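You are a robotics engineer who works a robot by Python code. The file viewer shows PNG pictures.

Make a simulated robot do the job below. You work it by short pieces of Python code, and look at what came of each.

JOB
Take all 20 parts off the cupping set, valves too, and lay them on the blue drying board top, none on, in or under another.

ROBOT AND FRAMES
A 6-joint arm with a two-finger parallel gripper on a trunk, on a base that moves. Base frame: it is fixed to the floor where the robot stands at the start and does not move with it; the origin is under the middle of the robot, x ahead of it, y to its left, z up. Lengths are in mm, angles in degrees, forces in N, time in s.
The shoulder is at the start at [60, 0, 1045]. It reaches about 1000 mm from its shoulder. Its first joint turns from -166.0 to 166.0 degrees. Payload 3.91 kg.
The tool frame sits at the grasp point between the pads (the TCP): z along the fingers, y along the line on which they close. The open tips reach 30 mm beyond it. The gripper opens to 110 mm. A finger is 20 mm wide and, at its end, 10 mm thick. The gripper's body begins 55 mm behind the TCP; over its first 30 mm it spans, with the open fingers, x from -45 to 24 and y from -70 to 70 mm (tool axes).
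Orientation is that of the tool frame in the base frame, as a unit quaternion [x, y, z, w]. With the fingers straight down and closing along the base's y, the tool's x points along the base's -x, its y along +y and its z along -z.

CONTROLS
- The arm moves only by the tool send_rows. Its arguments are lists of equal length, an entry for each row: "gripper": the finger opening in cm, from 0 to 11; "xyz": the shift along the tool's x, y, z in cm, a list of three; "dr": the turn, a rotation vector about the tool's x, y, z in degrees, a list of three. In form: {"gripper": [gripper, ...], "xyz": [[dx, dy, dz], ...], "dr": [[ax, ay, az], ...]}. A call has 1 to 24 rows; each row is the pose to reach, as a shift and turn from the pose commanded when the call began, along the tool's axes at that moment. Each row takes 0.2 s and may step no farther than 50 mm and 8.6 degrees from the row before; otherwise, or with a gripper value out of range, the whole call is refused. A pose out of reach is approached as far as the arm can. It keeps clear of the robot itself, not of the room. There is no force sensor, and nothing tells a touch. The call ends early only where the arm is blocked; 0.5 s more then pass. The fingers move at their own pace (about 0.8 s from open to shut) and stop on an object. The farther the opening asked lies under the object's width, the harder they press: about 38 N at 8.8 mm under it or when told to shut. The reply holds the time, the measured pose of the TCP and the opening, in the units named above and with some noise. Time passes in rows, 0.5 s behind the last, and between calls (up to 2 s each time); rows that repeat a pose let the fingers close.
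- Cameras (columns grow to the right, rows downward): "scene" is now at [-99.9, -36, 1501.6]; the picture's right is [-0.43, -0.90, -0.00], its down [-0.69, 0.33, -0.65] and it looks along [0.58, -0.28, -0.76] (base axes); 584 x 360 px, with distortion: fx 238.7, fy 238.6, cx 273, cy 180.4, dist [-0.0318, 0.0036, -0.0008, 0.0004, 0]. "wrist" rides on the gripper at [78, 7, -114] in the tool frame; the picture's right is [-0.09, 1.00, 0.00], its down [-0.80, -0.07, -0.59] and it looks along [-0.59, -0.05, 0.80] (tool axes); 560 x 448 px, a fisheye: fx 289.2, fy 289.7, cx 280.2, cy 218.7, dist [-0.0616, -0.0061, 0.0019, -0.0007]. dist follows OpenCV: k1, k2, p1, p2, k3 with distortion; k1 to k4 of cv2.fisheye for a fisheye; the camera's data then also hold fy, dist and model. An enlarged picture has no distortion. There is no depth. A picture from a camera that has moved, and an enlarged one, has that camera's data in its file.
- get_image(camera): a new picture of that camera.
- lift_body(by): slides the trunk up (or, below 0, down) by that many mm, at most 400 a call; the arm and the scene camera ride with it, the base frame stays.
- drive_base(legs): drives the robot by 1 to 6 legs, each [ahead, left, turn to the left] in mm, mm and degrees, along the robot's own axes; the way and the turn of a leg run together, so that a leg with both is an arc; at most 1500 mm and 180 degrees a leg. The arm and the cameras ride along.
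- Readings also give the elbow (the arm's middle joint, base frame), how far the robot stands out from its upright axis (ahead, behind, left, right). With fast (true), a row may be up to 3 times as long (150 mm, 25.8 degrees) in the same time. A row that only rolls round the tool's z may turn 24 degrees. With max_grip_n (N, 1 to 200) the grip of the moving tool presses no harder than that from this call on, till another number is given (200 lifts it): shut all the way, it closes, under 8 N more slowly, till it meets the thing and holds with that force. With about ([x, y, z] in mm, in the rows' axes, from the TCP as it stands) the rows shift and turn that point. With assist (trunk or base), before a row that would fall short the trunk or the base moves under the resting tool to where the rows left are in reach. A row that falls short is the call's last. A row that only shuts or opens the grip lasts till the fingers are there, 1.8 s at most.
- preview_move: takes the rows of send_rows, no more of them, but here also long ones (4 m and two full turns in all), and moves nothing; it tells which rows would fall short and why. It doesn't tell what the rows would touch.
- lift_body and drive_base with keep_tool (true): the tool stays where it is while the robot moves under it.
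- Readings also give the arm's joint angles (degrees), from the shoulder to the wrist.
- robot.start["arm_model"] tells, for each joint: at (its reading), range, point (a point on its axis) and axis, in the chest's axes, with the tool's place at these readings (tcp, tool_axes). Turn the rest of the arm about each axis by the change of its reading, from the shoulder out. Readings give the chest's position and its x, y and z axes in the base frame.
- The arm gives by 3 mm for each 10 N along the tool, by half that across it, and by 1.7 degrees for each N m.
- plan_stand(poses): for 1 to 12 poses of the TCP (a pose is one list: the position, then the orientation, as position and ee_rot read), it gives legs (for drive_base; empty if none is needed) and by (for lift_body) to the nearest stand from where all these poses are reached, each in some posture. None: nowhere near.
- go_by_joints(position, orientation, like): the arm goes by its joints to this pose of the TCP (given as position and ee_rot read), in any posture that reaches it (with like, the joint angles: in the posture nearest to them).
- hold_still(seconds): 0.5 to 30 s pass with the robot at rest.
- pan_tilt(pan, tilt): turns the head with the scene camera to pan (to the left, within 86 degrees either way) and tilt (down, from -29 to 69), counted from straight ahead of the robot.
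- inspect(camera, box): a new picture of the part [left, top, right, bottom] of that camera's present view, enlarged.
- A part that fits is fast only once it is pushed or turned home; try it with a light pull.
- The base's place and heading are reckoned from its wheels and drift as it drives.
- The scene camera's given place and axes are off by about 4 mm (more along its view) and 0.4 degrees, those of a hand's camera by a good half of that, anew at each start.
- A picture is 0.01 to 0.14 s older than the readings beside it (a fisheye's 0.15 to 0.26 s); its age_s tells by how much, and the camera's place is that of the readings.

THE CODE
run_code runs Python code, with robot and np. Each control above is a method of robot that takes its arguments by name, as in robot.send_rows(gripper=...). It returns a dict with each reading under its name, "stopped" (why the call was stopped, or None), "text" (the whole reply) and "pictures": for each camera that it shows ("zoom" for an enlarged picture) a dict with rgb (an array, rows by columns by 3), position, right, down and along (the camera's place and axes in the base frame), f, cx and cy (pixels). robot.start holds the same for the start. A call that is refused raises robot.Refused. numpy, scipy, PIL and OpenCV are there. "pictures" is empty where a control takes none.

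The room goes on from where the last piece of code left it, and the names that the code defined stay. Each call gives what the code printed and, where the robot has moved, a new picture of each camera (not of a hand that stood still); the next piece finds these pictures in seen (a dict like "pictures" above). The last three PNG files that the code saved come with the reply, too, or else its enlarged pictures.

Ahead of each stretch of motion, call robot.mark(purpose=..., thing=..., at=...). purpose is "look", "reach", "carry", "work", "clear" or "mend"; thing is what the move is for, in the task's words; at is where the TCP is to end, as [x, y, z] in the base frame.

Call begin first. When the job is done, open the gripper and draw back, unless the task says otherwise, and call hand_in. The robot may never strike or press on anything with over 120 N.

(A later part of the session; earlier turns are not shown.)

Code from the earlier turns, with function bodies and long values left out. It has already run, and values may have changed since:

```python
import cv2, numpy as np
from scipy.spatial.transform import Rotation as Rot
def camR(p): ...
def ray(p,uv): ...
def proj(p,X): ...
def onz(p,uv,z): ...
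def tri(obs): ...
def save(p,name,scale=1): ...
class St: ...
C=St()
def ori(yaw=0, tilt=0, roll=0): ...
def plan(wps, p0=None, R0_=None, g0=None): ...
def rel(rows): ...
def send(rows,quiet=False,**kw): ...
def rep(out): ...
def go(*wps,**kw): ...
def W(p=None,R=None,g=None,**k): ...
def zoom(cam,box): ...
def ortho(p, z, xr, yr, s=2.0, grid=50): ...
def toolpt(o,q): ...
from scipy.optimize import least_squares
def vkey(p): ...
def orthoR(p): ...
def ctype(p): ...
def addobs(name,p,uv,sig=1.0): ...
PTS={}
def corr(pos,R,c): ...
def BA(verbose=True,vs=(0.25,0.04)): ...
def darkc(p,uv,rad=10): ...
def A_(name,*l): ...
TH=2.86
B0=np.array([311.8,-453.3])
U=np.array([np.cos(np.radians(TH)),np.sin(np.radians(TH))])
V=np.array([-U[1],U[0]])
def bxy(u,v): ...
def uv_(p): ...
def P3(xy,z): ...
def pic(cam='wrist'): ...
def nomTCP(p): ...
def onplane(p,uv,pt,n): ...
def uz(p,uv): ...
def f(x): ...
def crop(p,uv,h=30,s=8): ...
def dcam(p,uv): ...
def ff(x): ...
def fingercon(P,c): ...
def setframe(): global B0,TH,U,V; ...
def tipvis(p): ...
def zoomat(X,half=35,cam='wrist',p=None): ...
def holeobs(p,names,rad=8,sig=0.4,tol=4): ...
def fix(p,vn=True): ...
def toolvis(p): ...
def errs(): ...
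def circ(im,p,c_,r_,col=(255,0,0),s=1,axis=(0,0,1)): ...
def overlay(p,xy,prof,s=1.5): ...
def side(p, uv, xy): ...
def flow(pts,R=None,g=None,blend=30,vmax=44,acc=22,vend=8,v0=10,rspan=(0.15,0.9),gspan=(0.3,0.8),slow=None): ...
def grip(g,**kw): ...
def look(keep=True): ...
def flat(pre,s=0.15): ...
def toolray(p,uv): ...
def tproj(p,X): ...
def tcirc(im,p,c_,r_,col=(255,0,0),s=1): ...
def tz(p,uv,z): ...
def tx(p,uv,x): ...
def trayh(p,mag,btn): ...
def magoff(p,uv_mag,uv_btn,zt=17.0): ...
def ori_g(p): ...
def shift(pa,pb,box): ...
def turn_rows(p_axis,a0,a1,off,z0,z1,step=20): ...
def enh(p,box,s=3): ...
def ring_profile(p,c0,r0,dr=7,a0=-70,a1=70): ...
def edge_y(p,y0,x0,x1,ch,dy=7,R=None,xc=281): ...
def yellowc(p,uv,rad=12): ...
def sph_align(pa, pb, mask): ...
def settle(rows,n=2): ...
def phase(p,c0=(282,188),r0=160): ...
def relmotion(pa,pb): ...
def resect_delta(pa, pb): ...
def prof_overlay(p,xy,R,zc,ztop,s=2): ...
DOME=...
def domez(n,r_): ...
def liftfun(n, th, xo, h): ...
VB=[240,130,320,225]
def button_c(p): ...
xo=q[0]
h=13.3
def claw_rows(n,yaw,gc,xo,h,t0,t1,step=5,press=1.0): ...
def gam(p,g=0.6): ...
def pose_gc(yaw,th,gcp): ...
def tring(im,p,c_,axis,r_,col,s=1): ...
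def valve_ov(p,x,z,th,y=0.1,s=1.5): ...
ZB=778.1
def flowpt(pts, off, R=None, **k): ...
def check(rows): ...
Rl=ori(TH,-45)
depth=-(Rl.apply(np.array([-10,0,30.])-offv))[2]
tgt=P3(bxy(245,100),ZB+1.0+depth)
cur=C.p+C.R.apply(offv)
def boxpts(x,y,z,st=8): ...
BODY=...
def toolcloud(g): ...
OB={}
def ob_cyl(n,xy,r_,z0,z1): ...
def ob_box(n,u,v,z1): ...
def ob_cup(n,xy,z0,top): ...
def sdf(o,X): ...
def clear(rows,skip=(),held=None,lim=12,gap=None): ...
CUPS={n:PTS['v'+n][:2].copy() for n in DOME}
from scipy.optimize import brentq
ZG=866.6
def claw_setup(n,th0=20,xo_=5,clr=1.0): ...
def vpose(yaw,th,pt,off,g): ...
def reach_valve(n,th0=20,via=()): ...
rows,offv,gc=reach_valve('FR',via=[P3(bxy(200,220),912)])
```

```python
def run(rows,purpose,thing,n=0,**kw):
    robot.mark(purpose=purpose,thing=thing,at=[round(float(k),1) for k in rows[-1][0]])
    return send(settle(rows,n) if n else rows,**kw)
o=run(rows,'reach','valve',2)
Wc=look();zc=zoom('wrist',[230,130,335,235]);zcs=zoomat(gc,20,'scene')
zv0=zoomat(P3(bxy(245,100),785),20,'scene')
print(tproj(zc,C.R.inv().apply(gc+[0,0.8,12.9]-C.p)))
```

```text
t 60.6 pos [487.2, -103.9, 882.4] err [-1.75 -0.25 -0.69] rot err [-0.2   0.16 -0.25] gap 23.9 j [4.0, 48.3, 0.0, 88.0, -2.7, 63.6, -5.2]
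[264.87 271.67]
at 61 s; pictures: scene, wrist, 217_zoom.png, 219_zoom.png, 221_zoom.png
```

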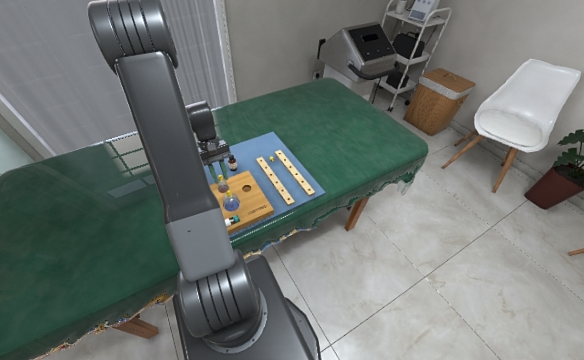

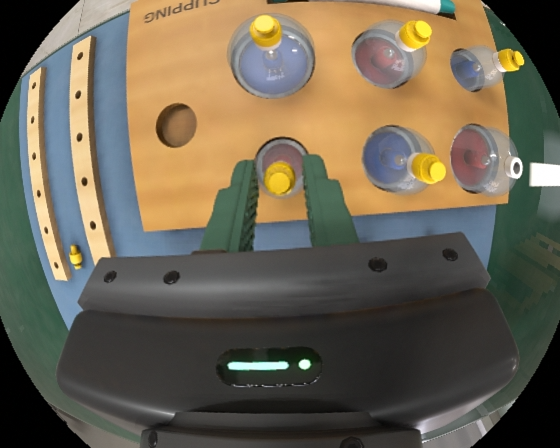

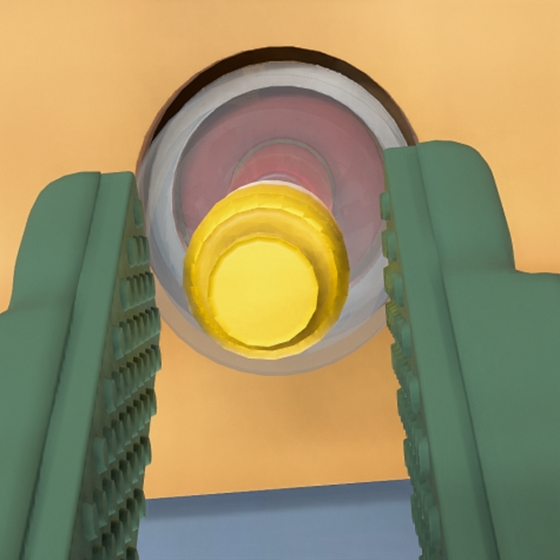

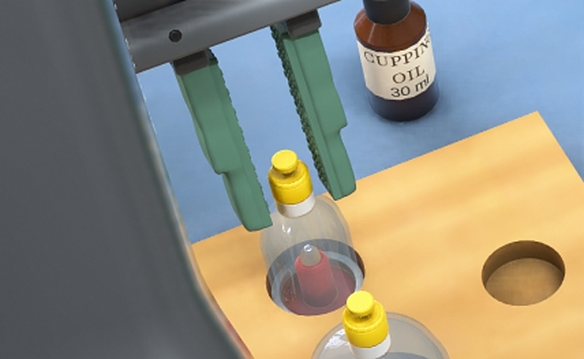

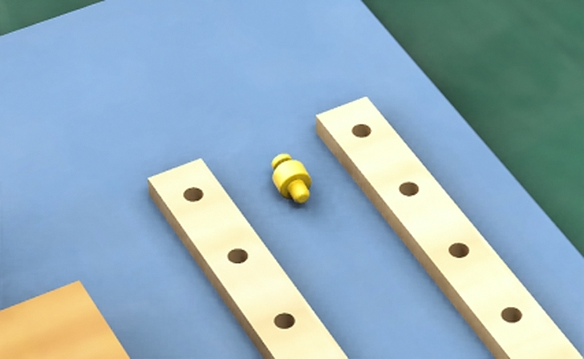

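```python
def valve_fix(zc,uv,gc):
    # valve centre in the commanded frame, from the button's pixel
    o_,d=toolray(zc,uv);o_=C.p+C.R.apply(o_);d=C.R.apply(d);X=o_+d*((ZG+12.9+0.6)-o_[2])/d[2]
    c_=X-[0,0,12.9];q=C.R.inv().apply(c_-C.p);print('valve in tool',q);q[1]=0
    return C.p+C.R.apply(q),q
def lever(n,gc,off,th0=20,th1=40,up=((38,7),(34,12)),press=1.0):
    h_=30-off[2];rows=[];k=int(round((th1-th0)/5))
    for th in np.linspace(th0,th1,k+1)[1:]:
        dz=max(0,liftfun(n,th,-off[0],h_)+0.6-gc[2]-press);rows.append(vpose(TH,-th,gc+[0,0,dz],off,0))
    for th,dz in up: rows.append(vpose(TH,-th,gc+[0,0,dz],off,0))
    return rows
gc,offv=valve_fix(zc,(263,291),gc)
o=grip(0,max_grip_n=12)
rows=lever('FR',gc,offv);print([ (r_[0]+r_[1].apply(offv)-gc)[2].round(1) for r_ in rows])
o=run(rows,'work','valve',2)
Wd=look();zd=zoom('wrist',[230,130,335,235]);zds=zoomat(gc,20,'scene')
```

```text
valve in tool [ 3.63  0.51 18.23]
t 61.8 pos [488.4, -104.1, 882.5] err [-0.55 -0.45 -0.59] rot err [-0.09  0.28 -0.28] gap 15.2 j [4.1, 48.4, 0.0, 87.8, -2.7, 63.9, -5.3]
[np.float64(0.2), np.float64(1.5), np.float64(2.5), np.float64(3.2), np.float64(7.0), np.float64(12.0)]
t 63.6 pos [494.1, -103.8, 892.3] err [ 1.6  -0.34  0.02] rot err [-0.04  0.08 -0.08] gap 15.2 j [3.3, 53.6, 0.0, 79.0, -3.6, 81.3, -4.8]
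at 64 s; pictures: scene, wrist, 226_zoom.png, 228_zoom.png
```

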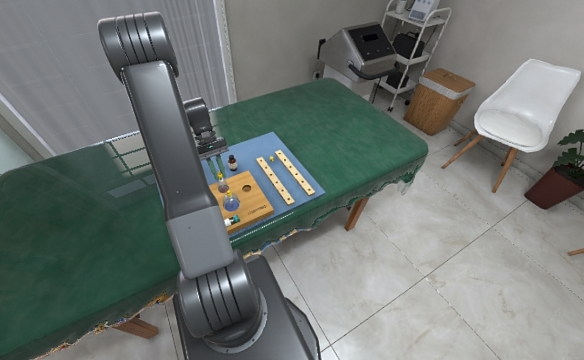

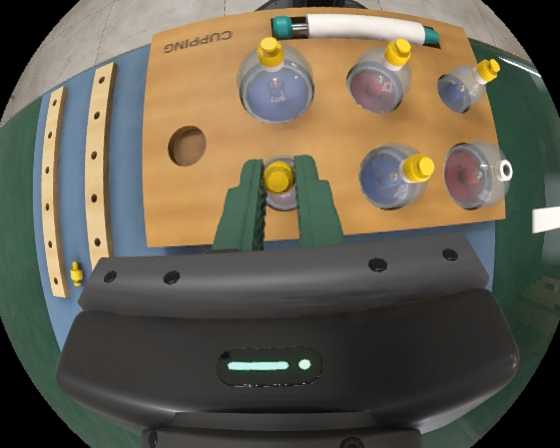

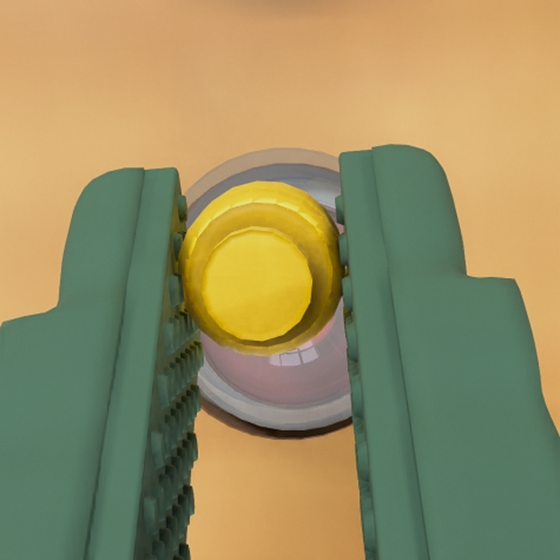

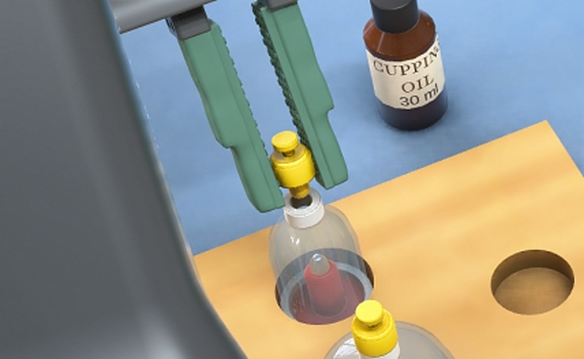

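```python
ob_cup('cupFR',CUPS['FR'],0,861.5);ob_cyl('valve0',bxy(247,100),8,778,793)
def lay_rows(off,uv,tilt=42,via=None,zc=905,g=None,z_min=None):
    Rl=ori(TH,tilt);cx=10 if tilt>0 else -10
    depth=-(Rl.apply(np.array([cx,0,30.])-off))[2];t=P3(bxy(*uv),max(ZB+0.8+depth,z_min or 0));cur=C.p+C.R.apply(off)
    via=via if via is not None else [P3(bxy(uv[0]-5,uv[1]+45),zc-15)]
    return flowpt([P3(cur,zc)]+via+[P3(t,825),t],off,R=Rl,blend=[14]+[35]*len(via)+[20],vmax=42,vend=4,rspan=(0.06,0.9)),t
rows,t1=lay_rows(offv,(205,100));print(t1,check(rows),clear(rows,lim=20))
pv=robot.preview_move(**rel(rows));print(pv['text'])
```

```text
[ 516.19 -341.74  791.91] (12, np.float64(29.4), np.float64(8.1)) {('cupFR', 'finger'): (6.8, 0), ('board', 'finger'): (0.8, 11), ('stripR', 'finger'): (14.5, 11), ('valve0', 'finger'): (16.0, 11), ('stripL', 'finger'): (15.5, 11)}
every row is in reach
at 64 s; pictures: scene, wrist
```

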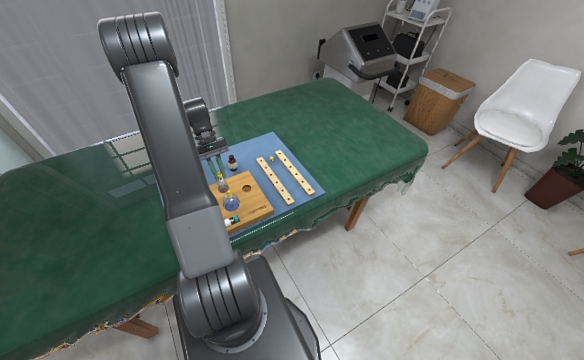

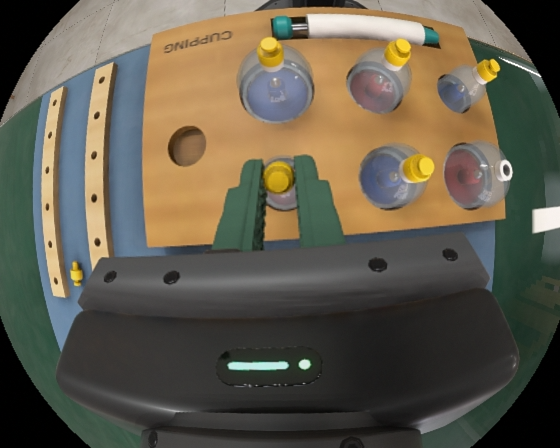

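```python
AM=robot.start['arm_model'];JI=[0,1,3,4,5,6]
def FK(q):
    R=Rot.identity();t=np.zeros(3)
    for j in JI:
        Rj=Rot.from_rotvec(np.array(AM['axis'][j])*np.radians(q[j]-AM['at'][j]));pj=np.array(AM['point'][j])
        t=t+R.apply(pj-Rj.apply(pj));R=R*Rj
    return t+R.apply(AM['tcp'])+[0,-1,1044.5],R*Rot.from_matrix(np.array(AM['tool_axes']).T)
def joints(rows):
    q=np.array(C.last['joint angles'],float);out=[]
    p0_,R0__=C.p,C.R
    for p,R,_ in rows:
        for t in (0.5,1):
            pt=p0_+(p-p0_)*t;Rt=R0__*Rot.from_rotvec((R0__.inv()*R).as_rotvec()*t)
            def f(x):
                qq=q.copy();qq[JI]=x;a,b_=FK(qq);return np.r_[a-pt,(b_*Rt.inv()).as_rotvec()*300]
            q[JI]=least_squares(f,q[JI]).x
        out.append(q[JI].copy());p0_,R0__=p,R
    return np.array(out)
print(np.round(joints(rows)))
```

```text
[[   4.   52.   79.   -4.   83.   -5.]
 [   7.   48.   82.   -4.   75.   -8.]
 [  11.   46.   84.   -4.   67.  -11.]
 [  14.   44.   87.   -3.   58.  -16.]
 [  19.   43.   89.   -1.   50.  -21.]
 [  23.   42.   90.    4.   42.  -29.]
 [  28.   42.   90.   13.   36.  -41.]
 [  33.   44.   89.   26.   31.  -57.]
 [  38.   47.   88.   45.   29.  -78.]
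 [  44.   52.   86.   66.   30. -103.]
 [  47.   56.   85.   76.   32. -115.]
 [  47.   58.   85.   78.   32. -117.]]
at 64 s; pictures: none, as the robot has not moved
```

```python
o=run(rows,'carry','valve')
robot.mark(purpose='clear',thing='valve',at=[float(k) for k in C.p])
o=send([(C.p.copy(),C.R,1.9)])
We=look();ze=zoom('wrist',[230,130,335,235]);zes=zoomat(t1,22,'scene')
```

```text
t 66.5 pos [505.7, -342.0, 808.2] err [-1.    0.25  0.31] rot err [ 0.23  0.02 -0.17] gap 15.2 j [46.8, 57.8, 0.0, 84.8, 77.9, 31.5, -117.2]
t 67.2 pos [505.7, -342.1, 808.2] err [-1.    0.15  0.31] rot err [ 0.13 -0.09 -0.21] gap 19.0 j [46.9, 57.8, 0.0, 84.8, 78.1, 31.5, -117.4]
at 67 s; pictures: scene, wrist, 235_zoom.png, 237_zoom.png
```

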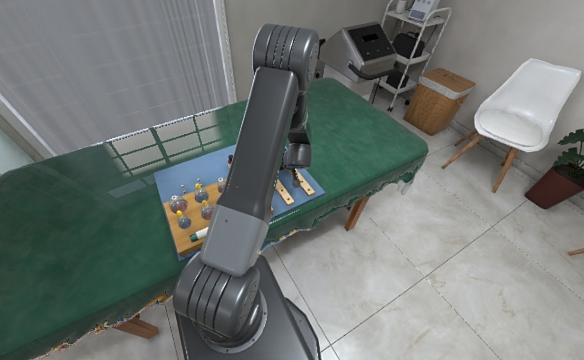

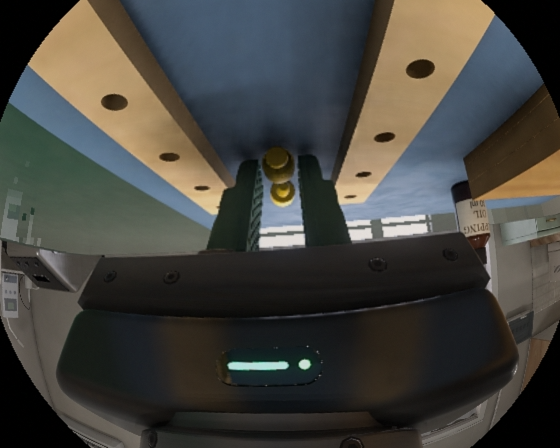

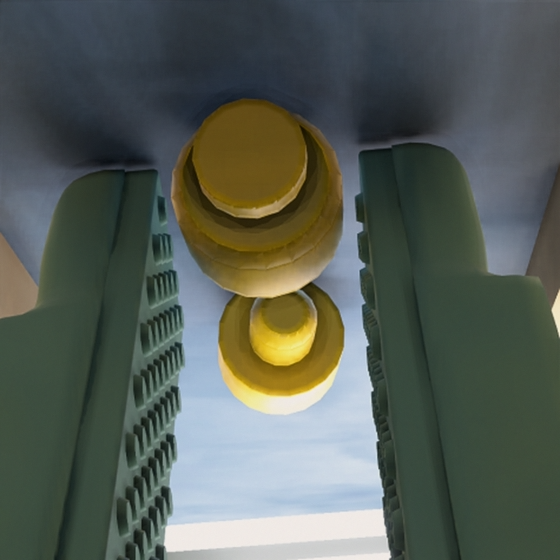

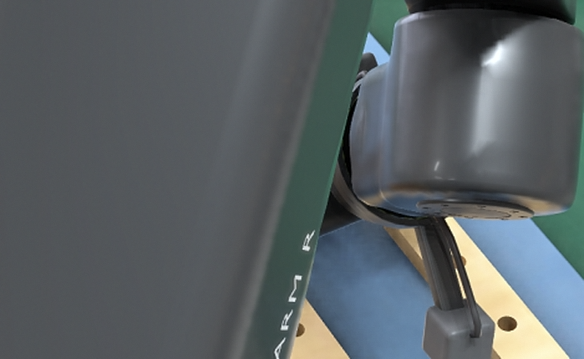

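```python
ob_cyl('valve1',bxy(191,100),8,778,793)
def reach_valve(n,th0=32,xo_=5.5,via=(),bias=(0.8,-0.6)):
    h_=claw_setup(n,th0,xo_);off=np.array([xo_,0,30-h_]);cur=C.p+C.R.apply(off);t=P3(CUPS[n]+bias,ZG)
    rows=flowpt([P3(cur,850)]+list(via)+[P3(t,912),t],off,R=ori(TH,-th0),g=2.4,blend=[20]+[30]*len(via)+[16],vmax=44,vend=4,rspan=(0.06,0.88),gspan=(0.05,1))
    return rows,off,t
rows,offv,gc=reach_valve('FM',via=[P3(bxy(195,200),915)])
print(offv,check(rows),clear(rows),np.abs(np.diff(joints(rows),axis=0)).max(0))
```

```text
[ 5.5   0.   22.67] (13, np.float64(37.6), np.float64(7.7)) {('board', 'finger'): (7.1, 0), ('stripL', 'finger'): (11.5, 0), ('stripR', 'finger'): (10.5, 0), ('valve1', 'finger'): (5.1, 0), ('cupFM', 'finger'): (1.4, 11)} [ 6.13  5.41  3.13 19.27  8.14 22.76]
at 67 s; pictures: none, as the robot has not moved
```

```python
o=run(rows,'reach','valve',2)
ZBX=[230,115,335,220]
Wc=look();zc=zoom('wrist',ZBX)
zv0=zoomat(P3(bxy(200,100),785),30,'scene')
print(tproj(zc,C.R.inv().apply(P3(CUPS['FM'],ZG+13.5)-C.p)))
```

```text
t 70.3 pos [489.3, -22.0, 883.5] err [-1.63 -0.73  0.59] rot err [-0.07  0.19  0.03] gap 24.2 j [-5.3, 52.7, 0.0, 81.6, 1.2, 77.8, 1.6]
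[259.58 292.57]
at 70 s; pictures: scene, wrist, 241_zoom.png, 243_zoom.png
```

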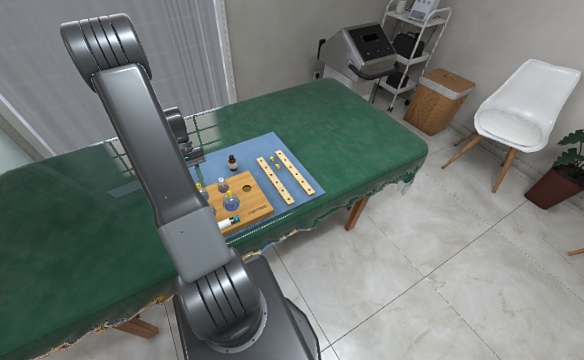

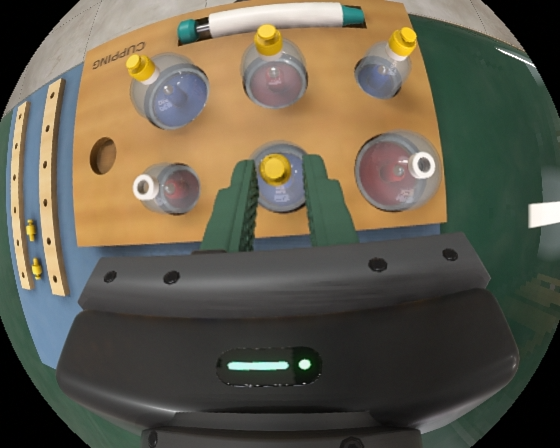

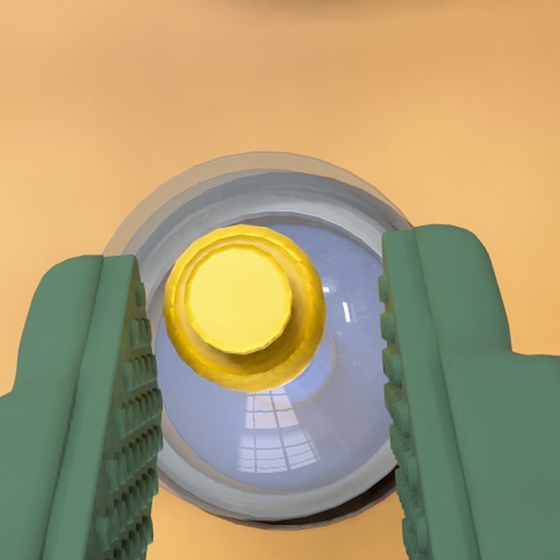

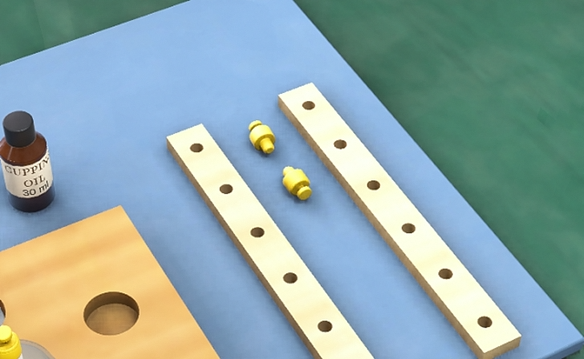

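```python
def valve_fix(zc,uv):
    o_,d=toolray(zc,uv);o_=C.p+C.R.apply(o_);d=C.R.apply(d);X=o_+d*((ZG+12.9+0.2)-o_[2])/d[2]
    q=C.R.inv().apply(X-[0,0,12.9]-C.p);print('valve in tool',q);dy=q[1];q[1]=0
    pn=C.p+C.R.apply([0,dy,0]);return pn+C.R.apply(q),q,pn
def close_at(pn,N,n=6):
    if np.linalg.norm(pn-C.p)>0.7:
        send([(pn,C.R,0.0)],quiet=True,max_grip_n=N)
    return grip(0,max_grip_n=N)
gc,offv,pn=valve_fix(zc,(239,302))
o=close_at(pn,12)
rows=lever('FM',gc,offv,32,47,up=((45,7),(41,12)));print([ (r_[0]+r_[1].apply(offv)-gc)[2].round(1) for r_ in rows])
o=run(rows,'work','valve',2)
Wd=look();zd=zoom('wrist',ZBX);zds=zoomat(gc,20,'scene')
```

```text
valve in tool [ 5.7  -1.34 22.57]
t 71.9 pos [490.6, -21.2, 882.4] err [-0.4   1.41 -0.51] rot err [-0.09 -0.06 -0.08] gap 14.5 j [-5.2, 52.7, 0.0, 81.6, 1.0, 77.6, 1.7]
[np.float64(0.0), np.float64(1.1), np.float64(2.0), np.float64(7.0), np.float64(12.0)]
t 73.4 pos [493.1, -20.4, 891.3] err [-0.21  2.08 -0.79] rot err [ 0.03  0.22 -0.04] gap 14.6 j [-5.1, 56.2, 0.0, 75.6, 1.4, 89.3, 1.5]
at 73 s; pictures: scene, wrist, 249_zoom.png, 251_zoom.png
```

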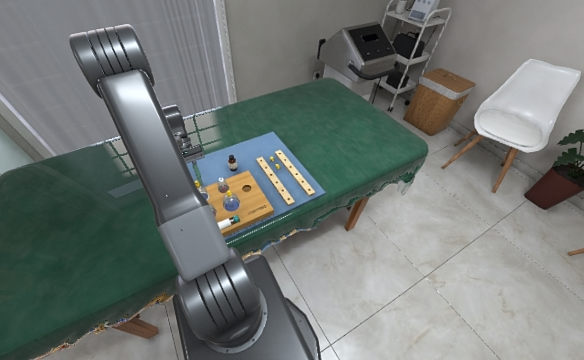

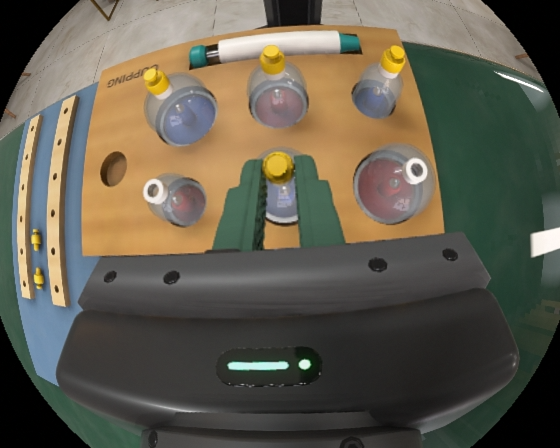

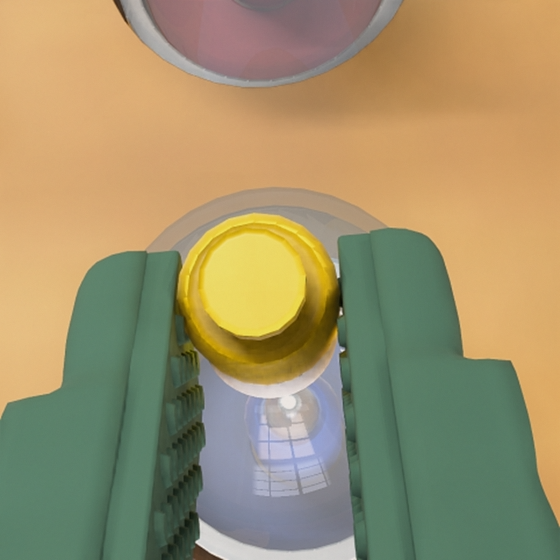

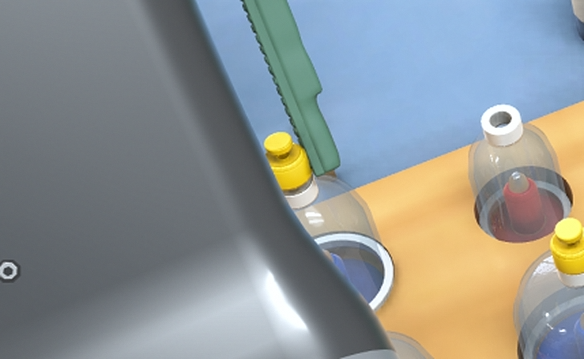

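```python
zr=zoom('wrist',[235,140,330,235]);zrs=zoomat(P3(CUPS['FM'],820),13,'scene')
def wring(im,p,c_,r_,col,s=1,axis=(0,0,1)):
    # ring given in base coordinates, seen through the commanded pose
    a=np.linspace(0,2*np.pi,120);ax=np.array(axis,float);e1=np.cross(ax,[0,1,0.]);e1/=np.linalg.norm(e1);e2=np.cross(ax,e1)
    X=np.array(c_)+r_*(np.outer(np.cos(a),e1)+np.outer(np.sin(a),e2));u=tproj(p,C.R.inv().apply(X-C.p))
    for k in u: cv2.circle(im,(int(round((k[0]+.5)*s-.5)),int(round((k[1]+.5)*s-.5))),1,col,-1)
im=cv2.resize(zr['rgb'],None,fx=2,fy=2,interpolation=cv2.INTER_CUBIC)
wring(im,zr,P3(CUPS['FM']+[0,-1.5],807.4),25,(255,0,0),2)
save(im,'a.png');save(zrs,'b.png',1.8)
```

```text
at 73 s; pictures: a.png, b.png
```

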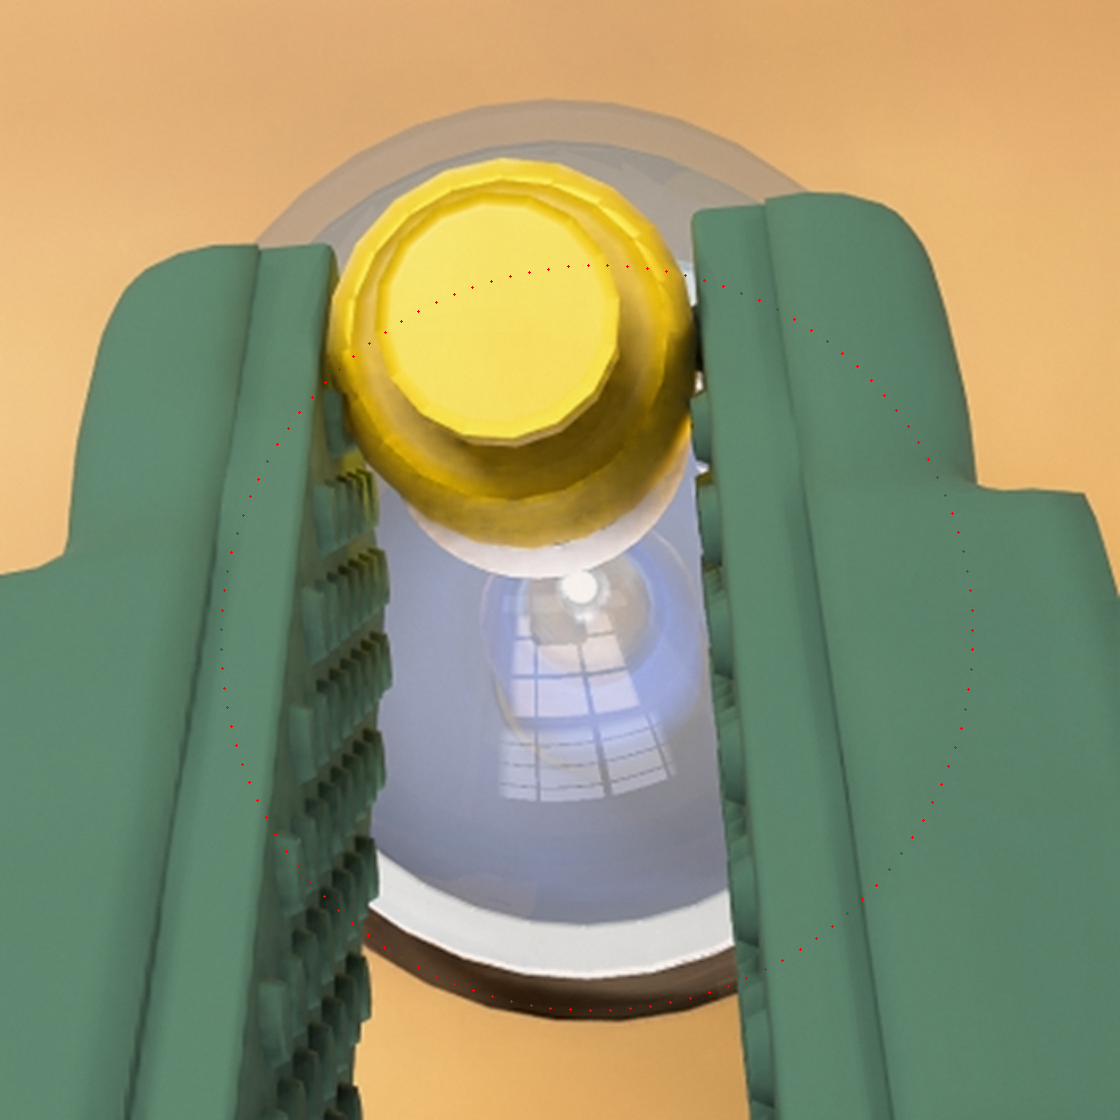

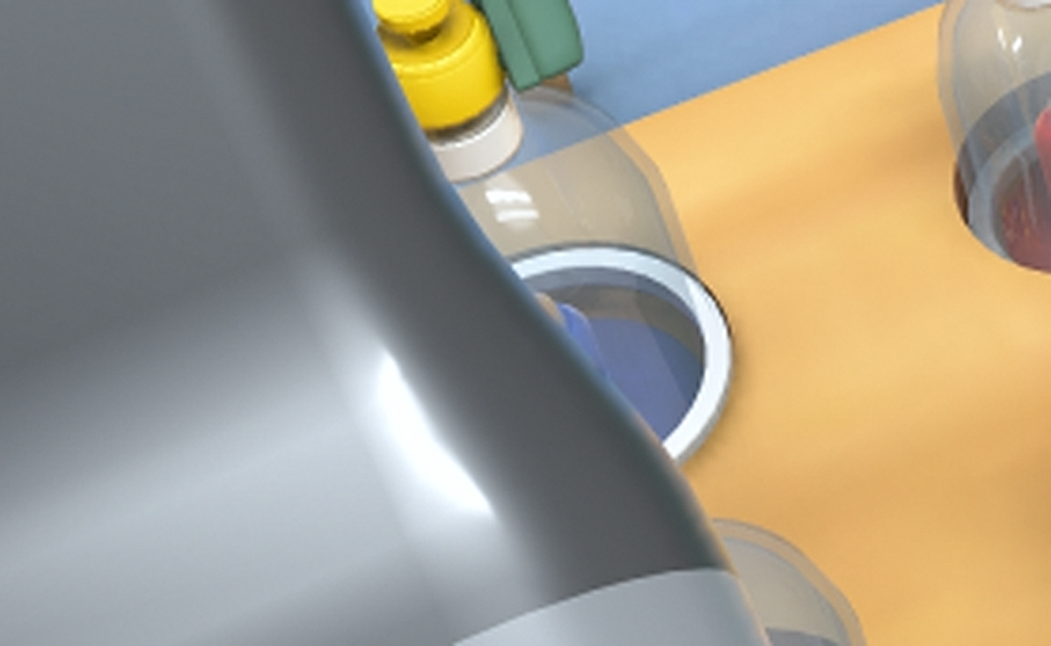

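```python
rows=[vpose(TH,-41,gc+[1.7,-0.3,11.5],offv,0),vpose(TH,-41,gc+[1.5,-0.3,7],offv,0),vpose(TH,-41,gc+[0.8,-0.3,2.5],offv,0)]
o=run(rows,'mend','cup',2)
We=look();zr=zoom('wrist',[235,140,330,235]);zrs=zoomat(P3(CUPS['FM'],840),16,'scene')
```

```text
t 74.5 pos [495.1, -22.3, 882.5] err [ 0.99  0.48 -0.09] rot err [ 0.03  0.37 -0.04] gap 14.6 j [-5.1, 57.3, 0.0, 75.4, 1.3, 88.5, 1.4]
at 75 s; pictures: scene, wrist, 258_zoom.png, 260_zoom.png
```

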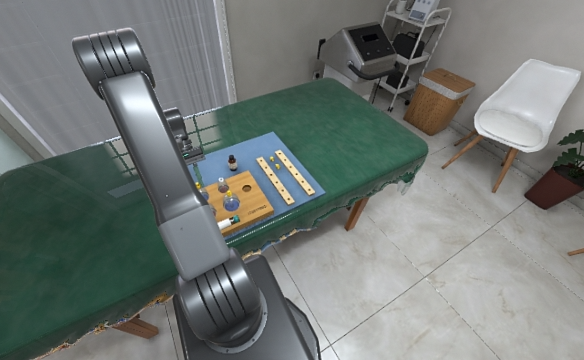

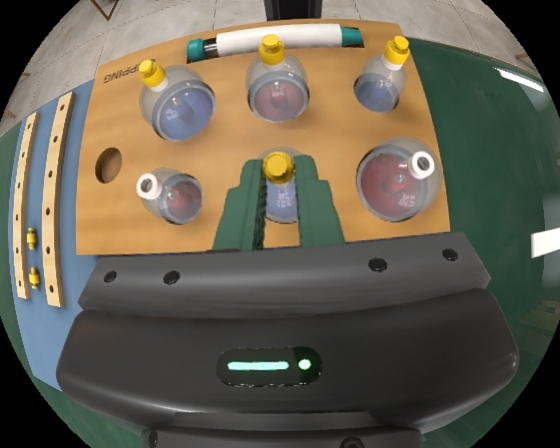

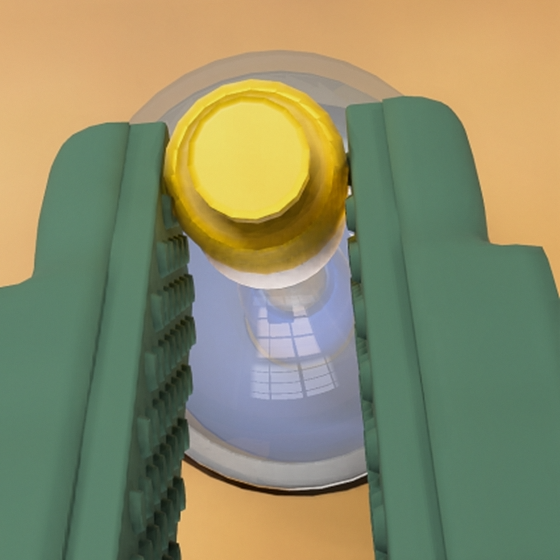

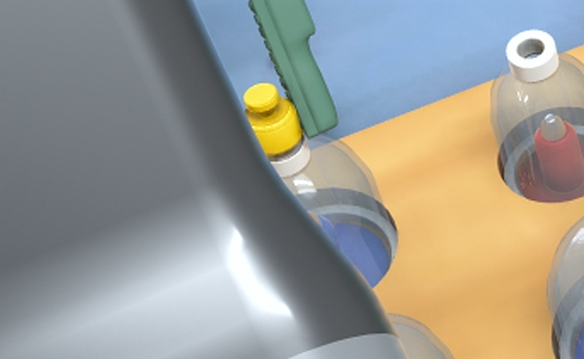

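```python
robot.mark(purpose='mend',thing='valve',at=[float(k) for k in C.p])
grip(1.85,quiet=True)
offv=np.array([5.0,0,27.3]);g2=gc+[0.3,-0.3,0]
send([vpose(TH,-41,g2,offv,1.85)],quiet=True)
o=grip(0,max_grip_n=10)
rows=[vpose(TH,-41,g2+[0,0,dz],offv,0) for dz in (3,7,11)]
o=run(rows,'work','valve',2)
We=look();zr=zoom('wrist',[235,125,330,220]);zrs=zoomat(P3(CUPS['FM'],850),16,'scene')
```

```text
t 76.8 pos [495.0, -21.9, 883.9] err [-1.18  0.74 -0.22] rot err [-0.18  0.21  0.04] gap 15.0 j [-5.1, 57.2, 0.0, 75.2, 1.3, 88.7, 1.6]
t 77.9 pos [497.0, -21.8, 895.3] err [0.82 0.84 0.18] rot err [-0.18  0.21  0.04] gap 15.0 j [-5.1, 56.2, 0.0, 75.1, 1.3, 89.8, 1.6]
at 78 s; pictures: scene, wrist, 267_zoom.png, 269_zoom.png
```

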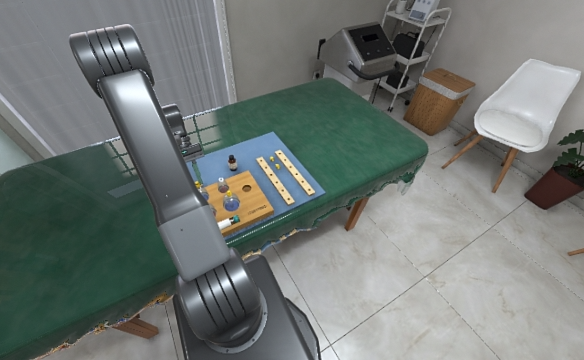

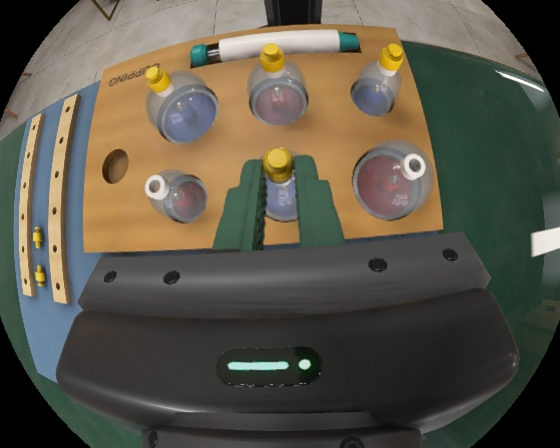

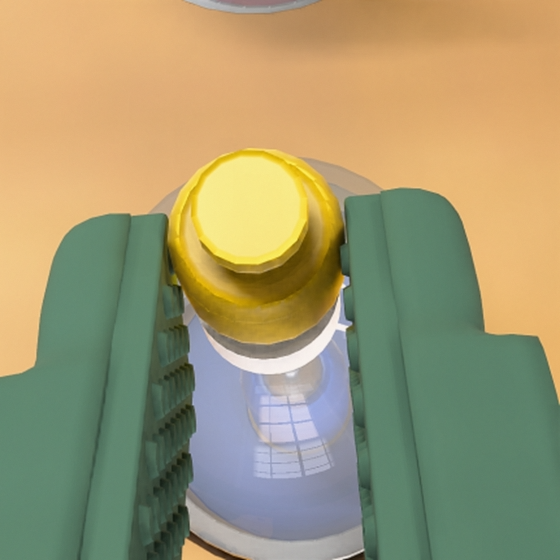

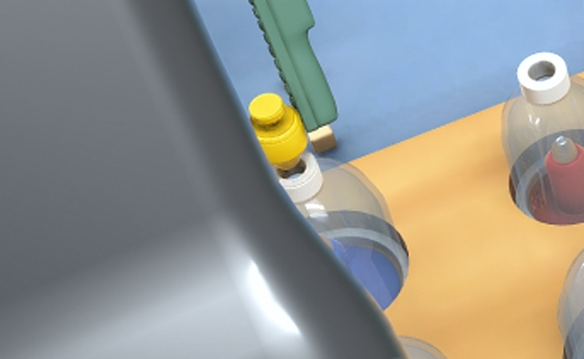

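```python
ob_cup('cupFM',CUPS['FM'],0,861.5)
offv=np.array([5.5,0,27.0])
rows,t2=lay_rows(offv,(148,100),tilt=42,z_min=ZB+8.2,via=[P3(bxy(175,250),912),P3(bxy(150,135),885)],zc=912);print(t2,check(rows),clear(rows,lim=15),np.abs(np.diff(joints(rows),axis=0)).max(0))
```

```text
[ 459.27 -344.81  786.3 ] (14, np.float64(34.2), np.float64(7.7)) {('cupFM', 'finger'): (11.1, 0), ('board', 'finger'): (3.0, 13)} [ 7.09  5.97  4.15 19.36  8.37 23.84]
at 78 s; pictures: none, as the robot has not moved
```

```python
o=run(rows,'carry','valve')
robot.mark(purpose='clear',thing='valve',at=[float(k) for k in C.p])
o=send([(C.p.copy(),C.R,1.9)])
We=look();ze=zoom('wrist',[230,115,335,220])
ob_cyl('valve2',bxy(148,100),8,778,793)
rows,offv,gc=reach_valve('NR',th0=20,xo_=5,via=[P3(bxy(125,200),915)])
print(offv,check(rows),clear(rows),np.abs(np.diff(joints(rows),axis=0)).max(0))
```

```text
t 81.1 pos [443.0, -346.8, 810.7] err [-2.31 -1.24  0.65] rot err [-0.03  0.16 -0.15] gap 15.0 j [53.4, 55.7, 0.0, 91.0, 79.7, 34.3, -125.9]
t 82.4 pos [442.5, -345.4, 810.9] err [-2.81  0.16  0.85] rot err [-0.03  0.16 -0.15] gap 18.6 j [53.4, 55.7, 0.0, 91.1, 79.9, 34.3, -126.1]
[ 5.    0.   20.52] (11, np.float64(36.1), np.float64(7.7)) {('board', 'finger'): (9.3, 0), ('stripL', 'finger'): (9.0, 0), ('stripR', 'finger'): (8.0, 0), ('valve2', 'finger'): (4.1, 0), ('cupNR', 'finger'): (1.4, 9)} [ 6.46  6.22  3.19 18.36  6.95 22.35]
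at 82 s; pictures: scene, wrist, 274_zoom.png
```

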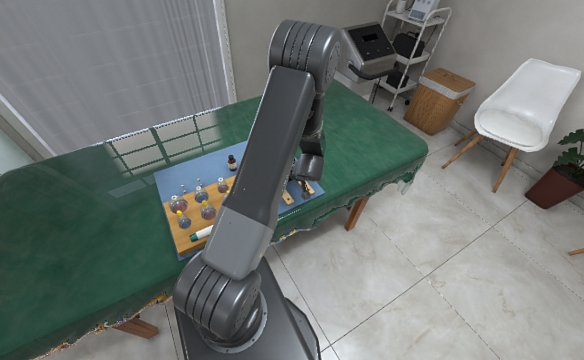

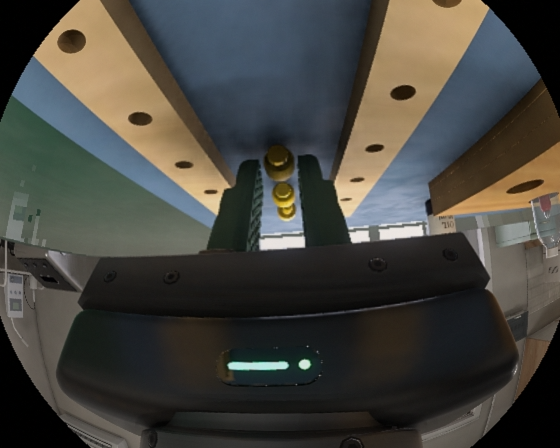

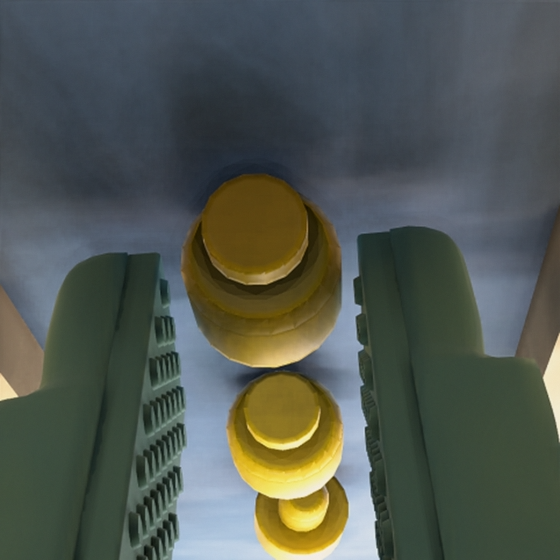

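```python
rows,offv,gc=reach_valve('NR',th0=24,xo_=5,via=[P3(bxy(125,200),915)])
print(offv,check(rows),clear(rows))
o=run(rows,'reach','valve',2)
Wc=look();zc=zoom('wrist',ZBX)
print(tproj(zc,C.R.inv().apply(P3(CUPS['NR'],ZG+13.1)-C.p)))
```

```text
[ 5.    0.   21.55] (11, np.float64(36.2), np.float64(8.1)) {('board', 'finger'): (9.8, 0), ('stripL', 'finger'): (9.0, 0), ('stripR', 'finger'): (8.0, 0), ('valve2', 'finger'): (4.1, 0), ('cupNR', 'finger'): (1.5, 9)}
t 85.9 pos [413.8, -108.7, 881.3] err [-0.17 -1.14 -2.95] rot err [0.1  0.13 0.17] gap 24.0 j [5.0, 44.6, 0.0, 98.8, -3.8, 60.5, -5.8]
[261.78 323.43]
at 86 s; pictures: scene, wrist, 278_zoom.png
```

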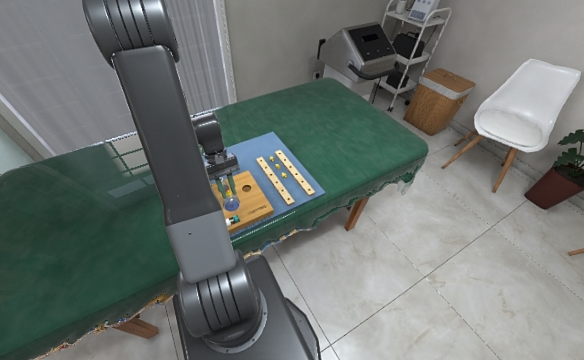

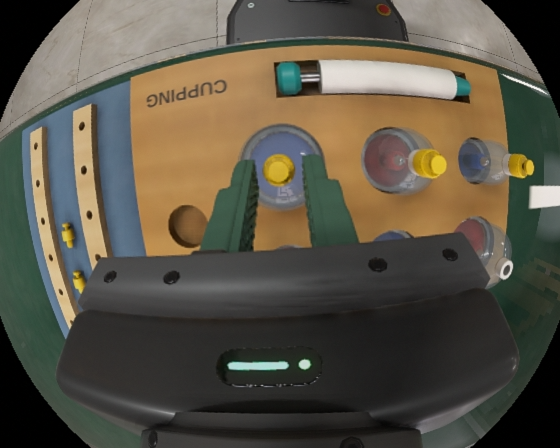

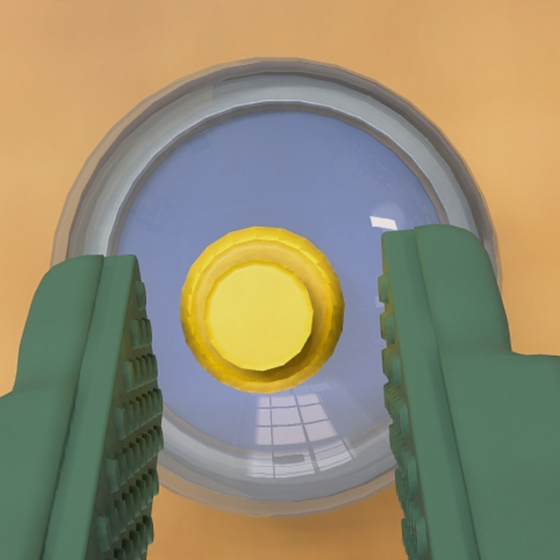

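```python
gc,offv,pn=valve_fix(zc,(259,317))
o=close_at(pn,10)
rows=lever('NR',gc,offv,24,42,up=((41,6),(39,9)),press=0.5);print([ (r_[0]+r_[1].apply(offv)-gc)[2].round(1) for r_ in rows])
o=run(rows,'work','valve',2)
Wd=look();zd=zoom('wrist',ZBX);zds=zoomat(gc-[0,0,20],18,'scene')
```

```text
valve in tool [ 6.35  0.43 21.93]
t 87.0 pos [414.2, -108.5, 883.2] err [ 0.23 -0.94 -1.05] rot err [0.1  0.13 0.17] gap 14.8 j [5.0, 44.5, 0.0, 98.8, -3.8, 60.5, -5.7]
[np.float64(0.0), np.float64(1.1), np.float64(2.1), np.float64(3.0), np.float64(6.0), np.float64(9.0)]
t 88.7 pos [418.8, -106.1, 887.6] err [ 0.84  0.81 -1.25] rot err [-0.02  0.26 -0.04] gap 14.8 j [4.0, 50.7, 0.0, 90.4, -4.6, 77.9, -4.6]
at 89 s; pictures: scene, wrist, 283_zoom.png, 285_zoom.png
```

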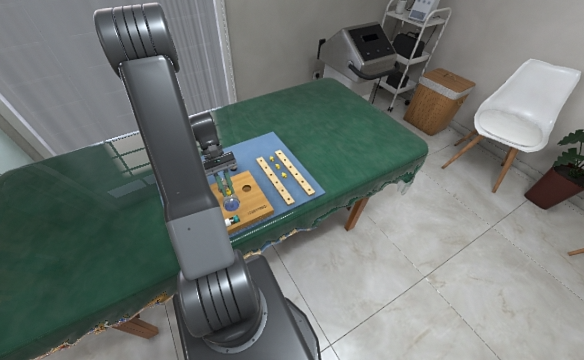

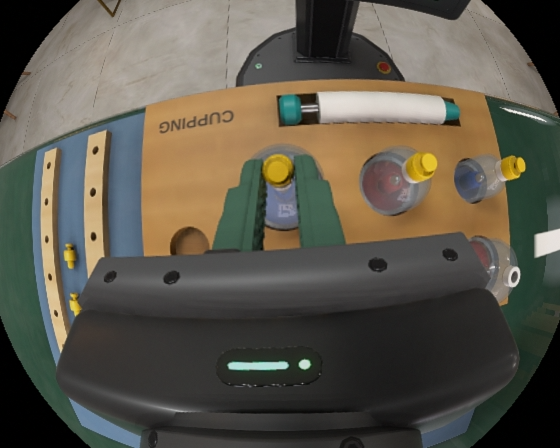

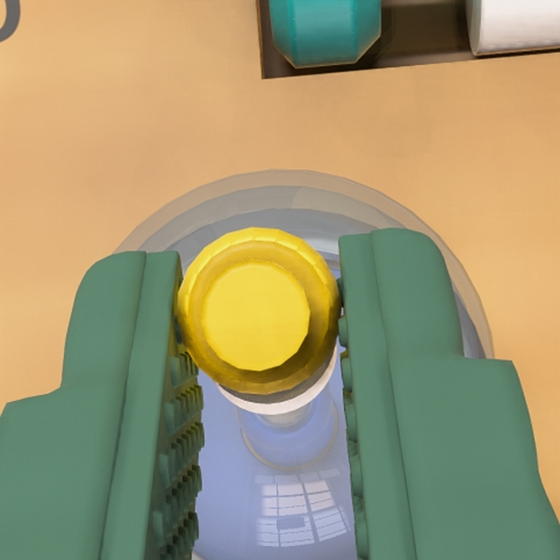

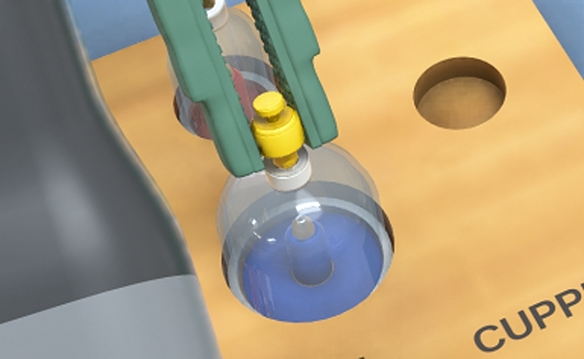

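```python
ob_cup('cupNR',CUPS['NR'],0,861.5)
rows,t3=lay_rows(offv,(110,100),tilt=46,z_min=ZB+9.3,via=[P3(bxy(105,145),890)],zc=903)
cl=clear(rows,lim=15);dj=np.abs(np.diff(joints(rows),axis=0)).max(0);print(t3,check(rows),cl,dj)
assert all(v_[0]>0.5 for v_ in cl.values()) and not [k for k in cl if k[1]=='body' and cl[k][0]<8]
o=run(rows,'carry','valve')
robot.mark(purpose='clear',thing='valve',at=[float(k) for k in C.p])
o=send([(C.p.copy(),C.R,1.9)])
We=look();ze=zoom('wrist',[230,115,335,220])
ob_cyl('valve3',bxy(108,100),8,778,793)
```

```text
[ 421.32 -346.85  787.4 ] (14, np.float64(25.6), np.float64(7.6)) {('cupNR', 'finger'): (3.8, 0), ('board', 'finger'): (1.1, 13), ('valve2', 'finger'): (12.8, 13), ('stripR', 'finger'): (14.3, 13)} [ 6.23  5.64  2.68 17.63  7.76 21.65]
t 91.9 pos [408.8, -348.7, 808.0] err [-1.18 -1.24  0.8 ] rot err [ 0.09 -0.05 -0.06] gap 14.8 j [59.6, 57.0, 0.0, 93.9, 85.6, 39.9, -137.7]
t 92.6 pos [409.9, -348.5, 806.4] err [-0.08 -1.04 -0.8 ] rot err [-0.02 -0.05 -0.1 ] gap 19.0 j [59.6, 57.0, 0.0, 94.0, 85.8, 39.8, -137.9]
at 93 s; pictures: scene, wrist, 290_zoom.png
```

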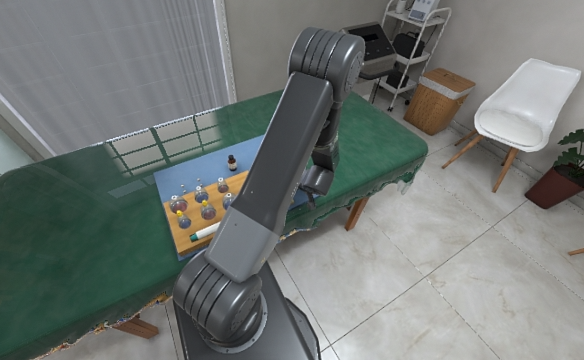

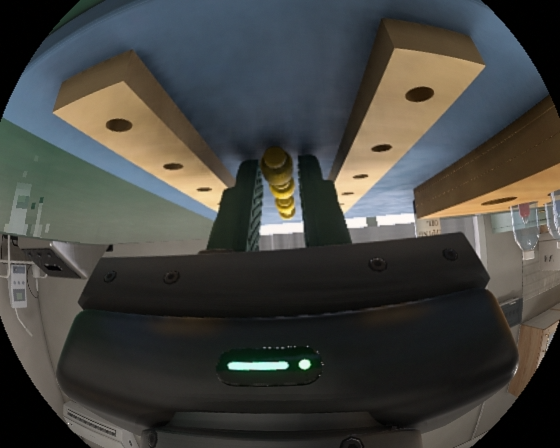

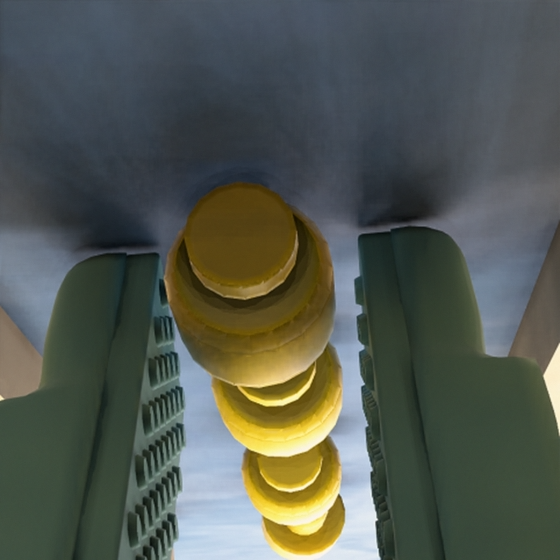

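```python
rows,offv,gc=reach_valve('NM',th0=24,xo_=5,via=[P3(bxy(105,200),912)])
cl=clear(rows);print(offv,check(rows),cl)
assert all(v_[0]>0.5 for v_ in cl.values()) and not [k for k in cl if k[1]=='body' and cl[k][0]<8]
o=run(rows,'reach','valve',2)
Wc=look();zc=zoom('wrist',ZBX)
zv0=zoomat(P3(bxy(150,100),785),36,'scene')
print(tproj(zc,C.R.inv().apply(P3(CUPS['NM'],ZG+13.1)-C.p)))
```

```text
[ 5.    0.   20.94] (12, np.float64(41.1), np.float64(8.0)) {('board', 'finger'): (7.8, 0), ('stripL', 'finger'): (11.2, 0), ('stripR', 'finger'): (10.5, 0), ('valve3', 'finger'): (1.6, 0), ('cupNM', 'finger'): (0.7, 10)}
t 95.6 pos [407.4, -24.6, 882.5] err [-1.77  0.58 -1.2 ] rot err [-0.08  0.26 -0.14] gap 23.9 j [-6.0, 43.1, 0.0, 101.2, 1.4, 59.8, 2.0]
[261.91 326.73]
at 96 s; pictures: scene, wrist, 294_zoom.png, 296_zoom.png
```

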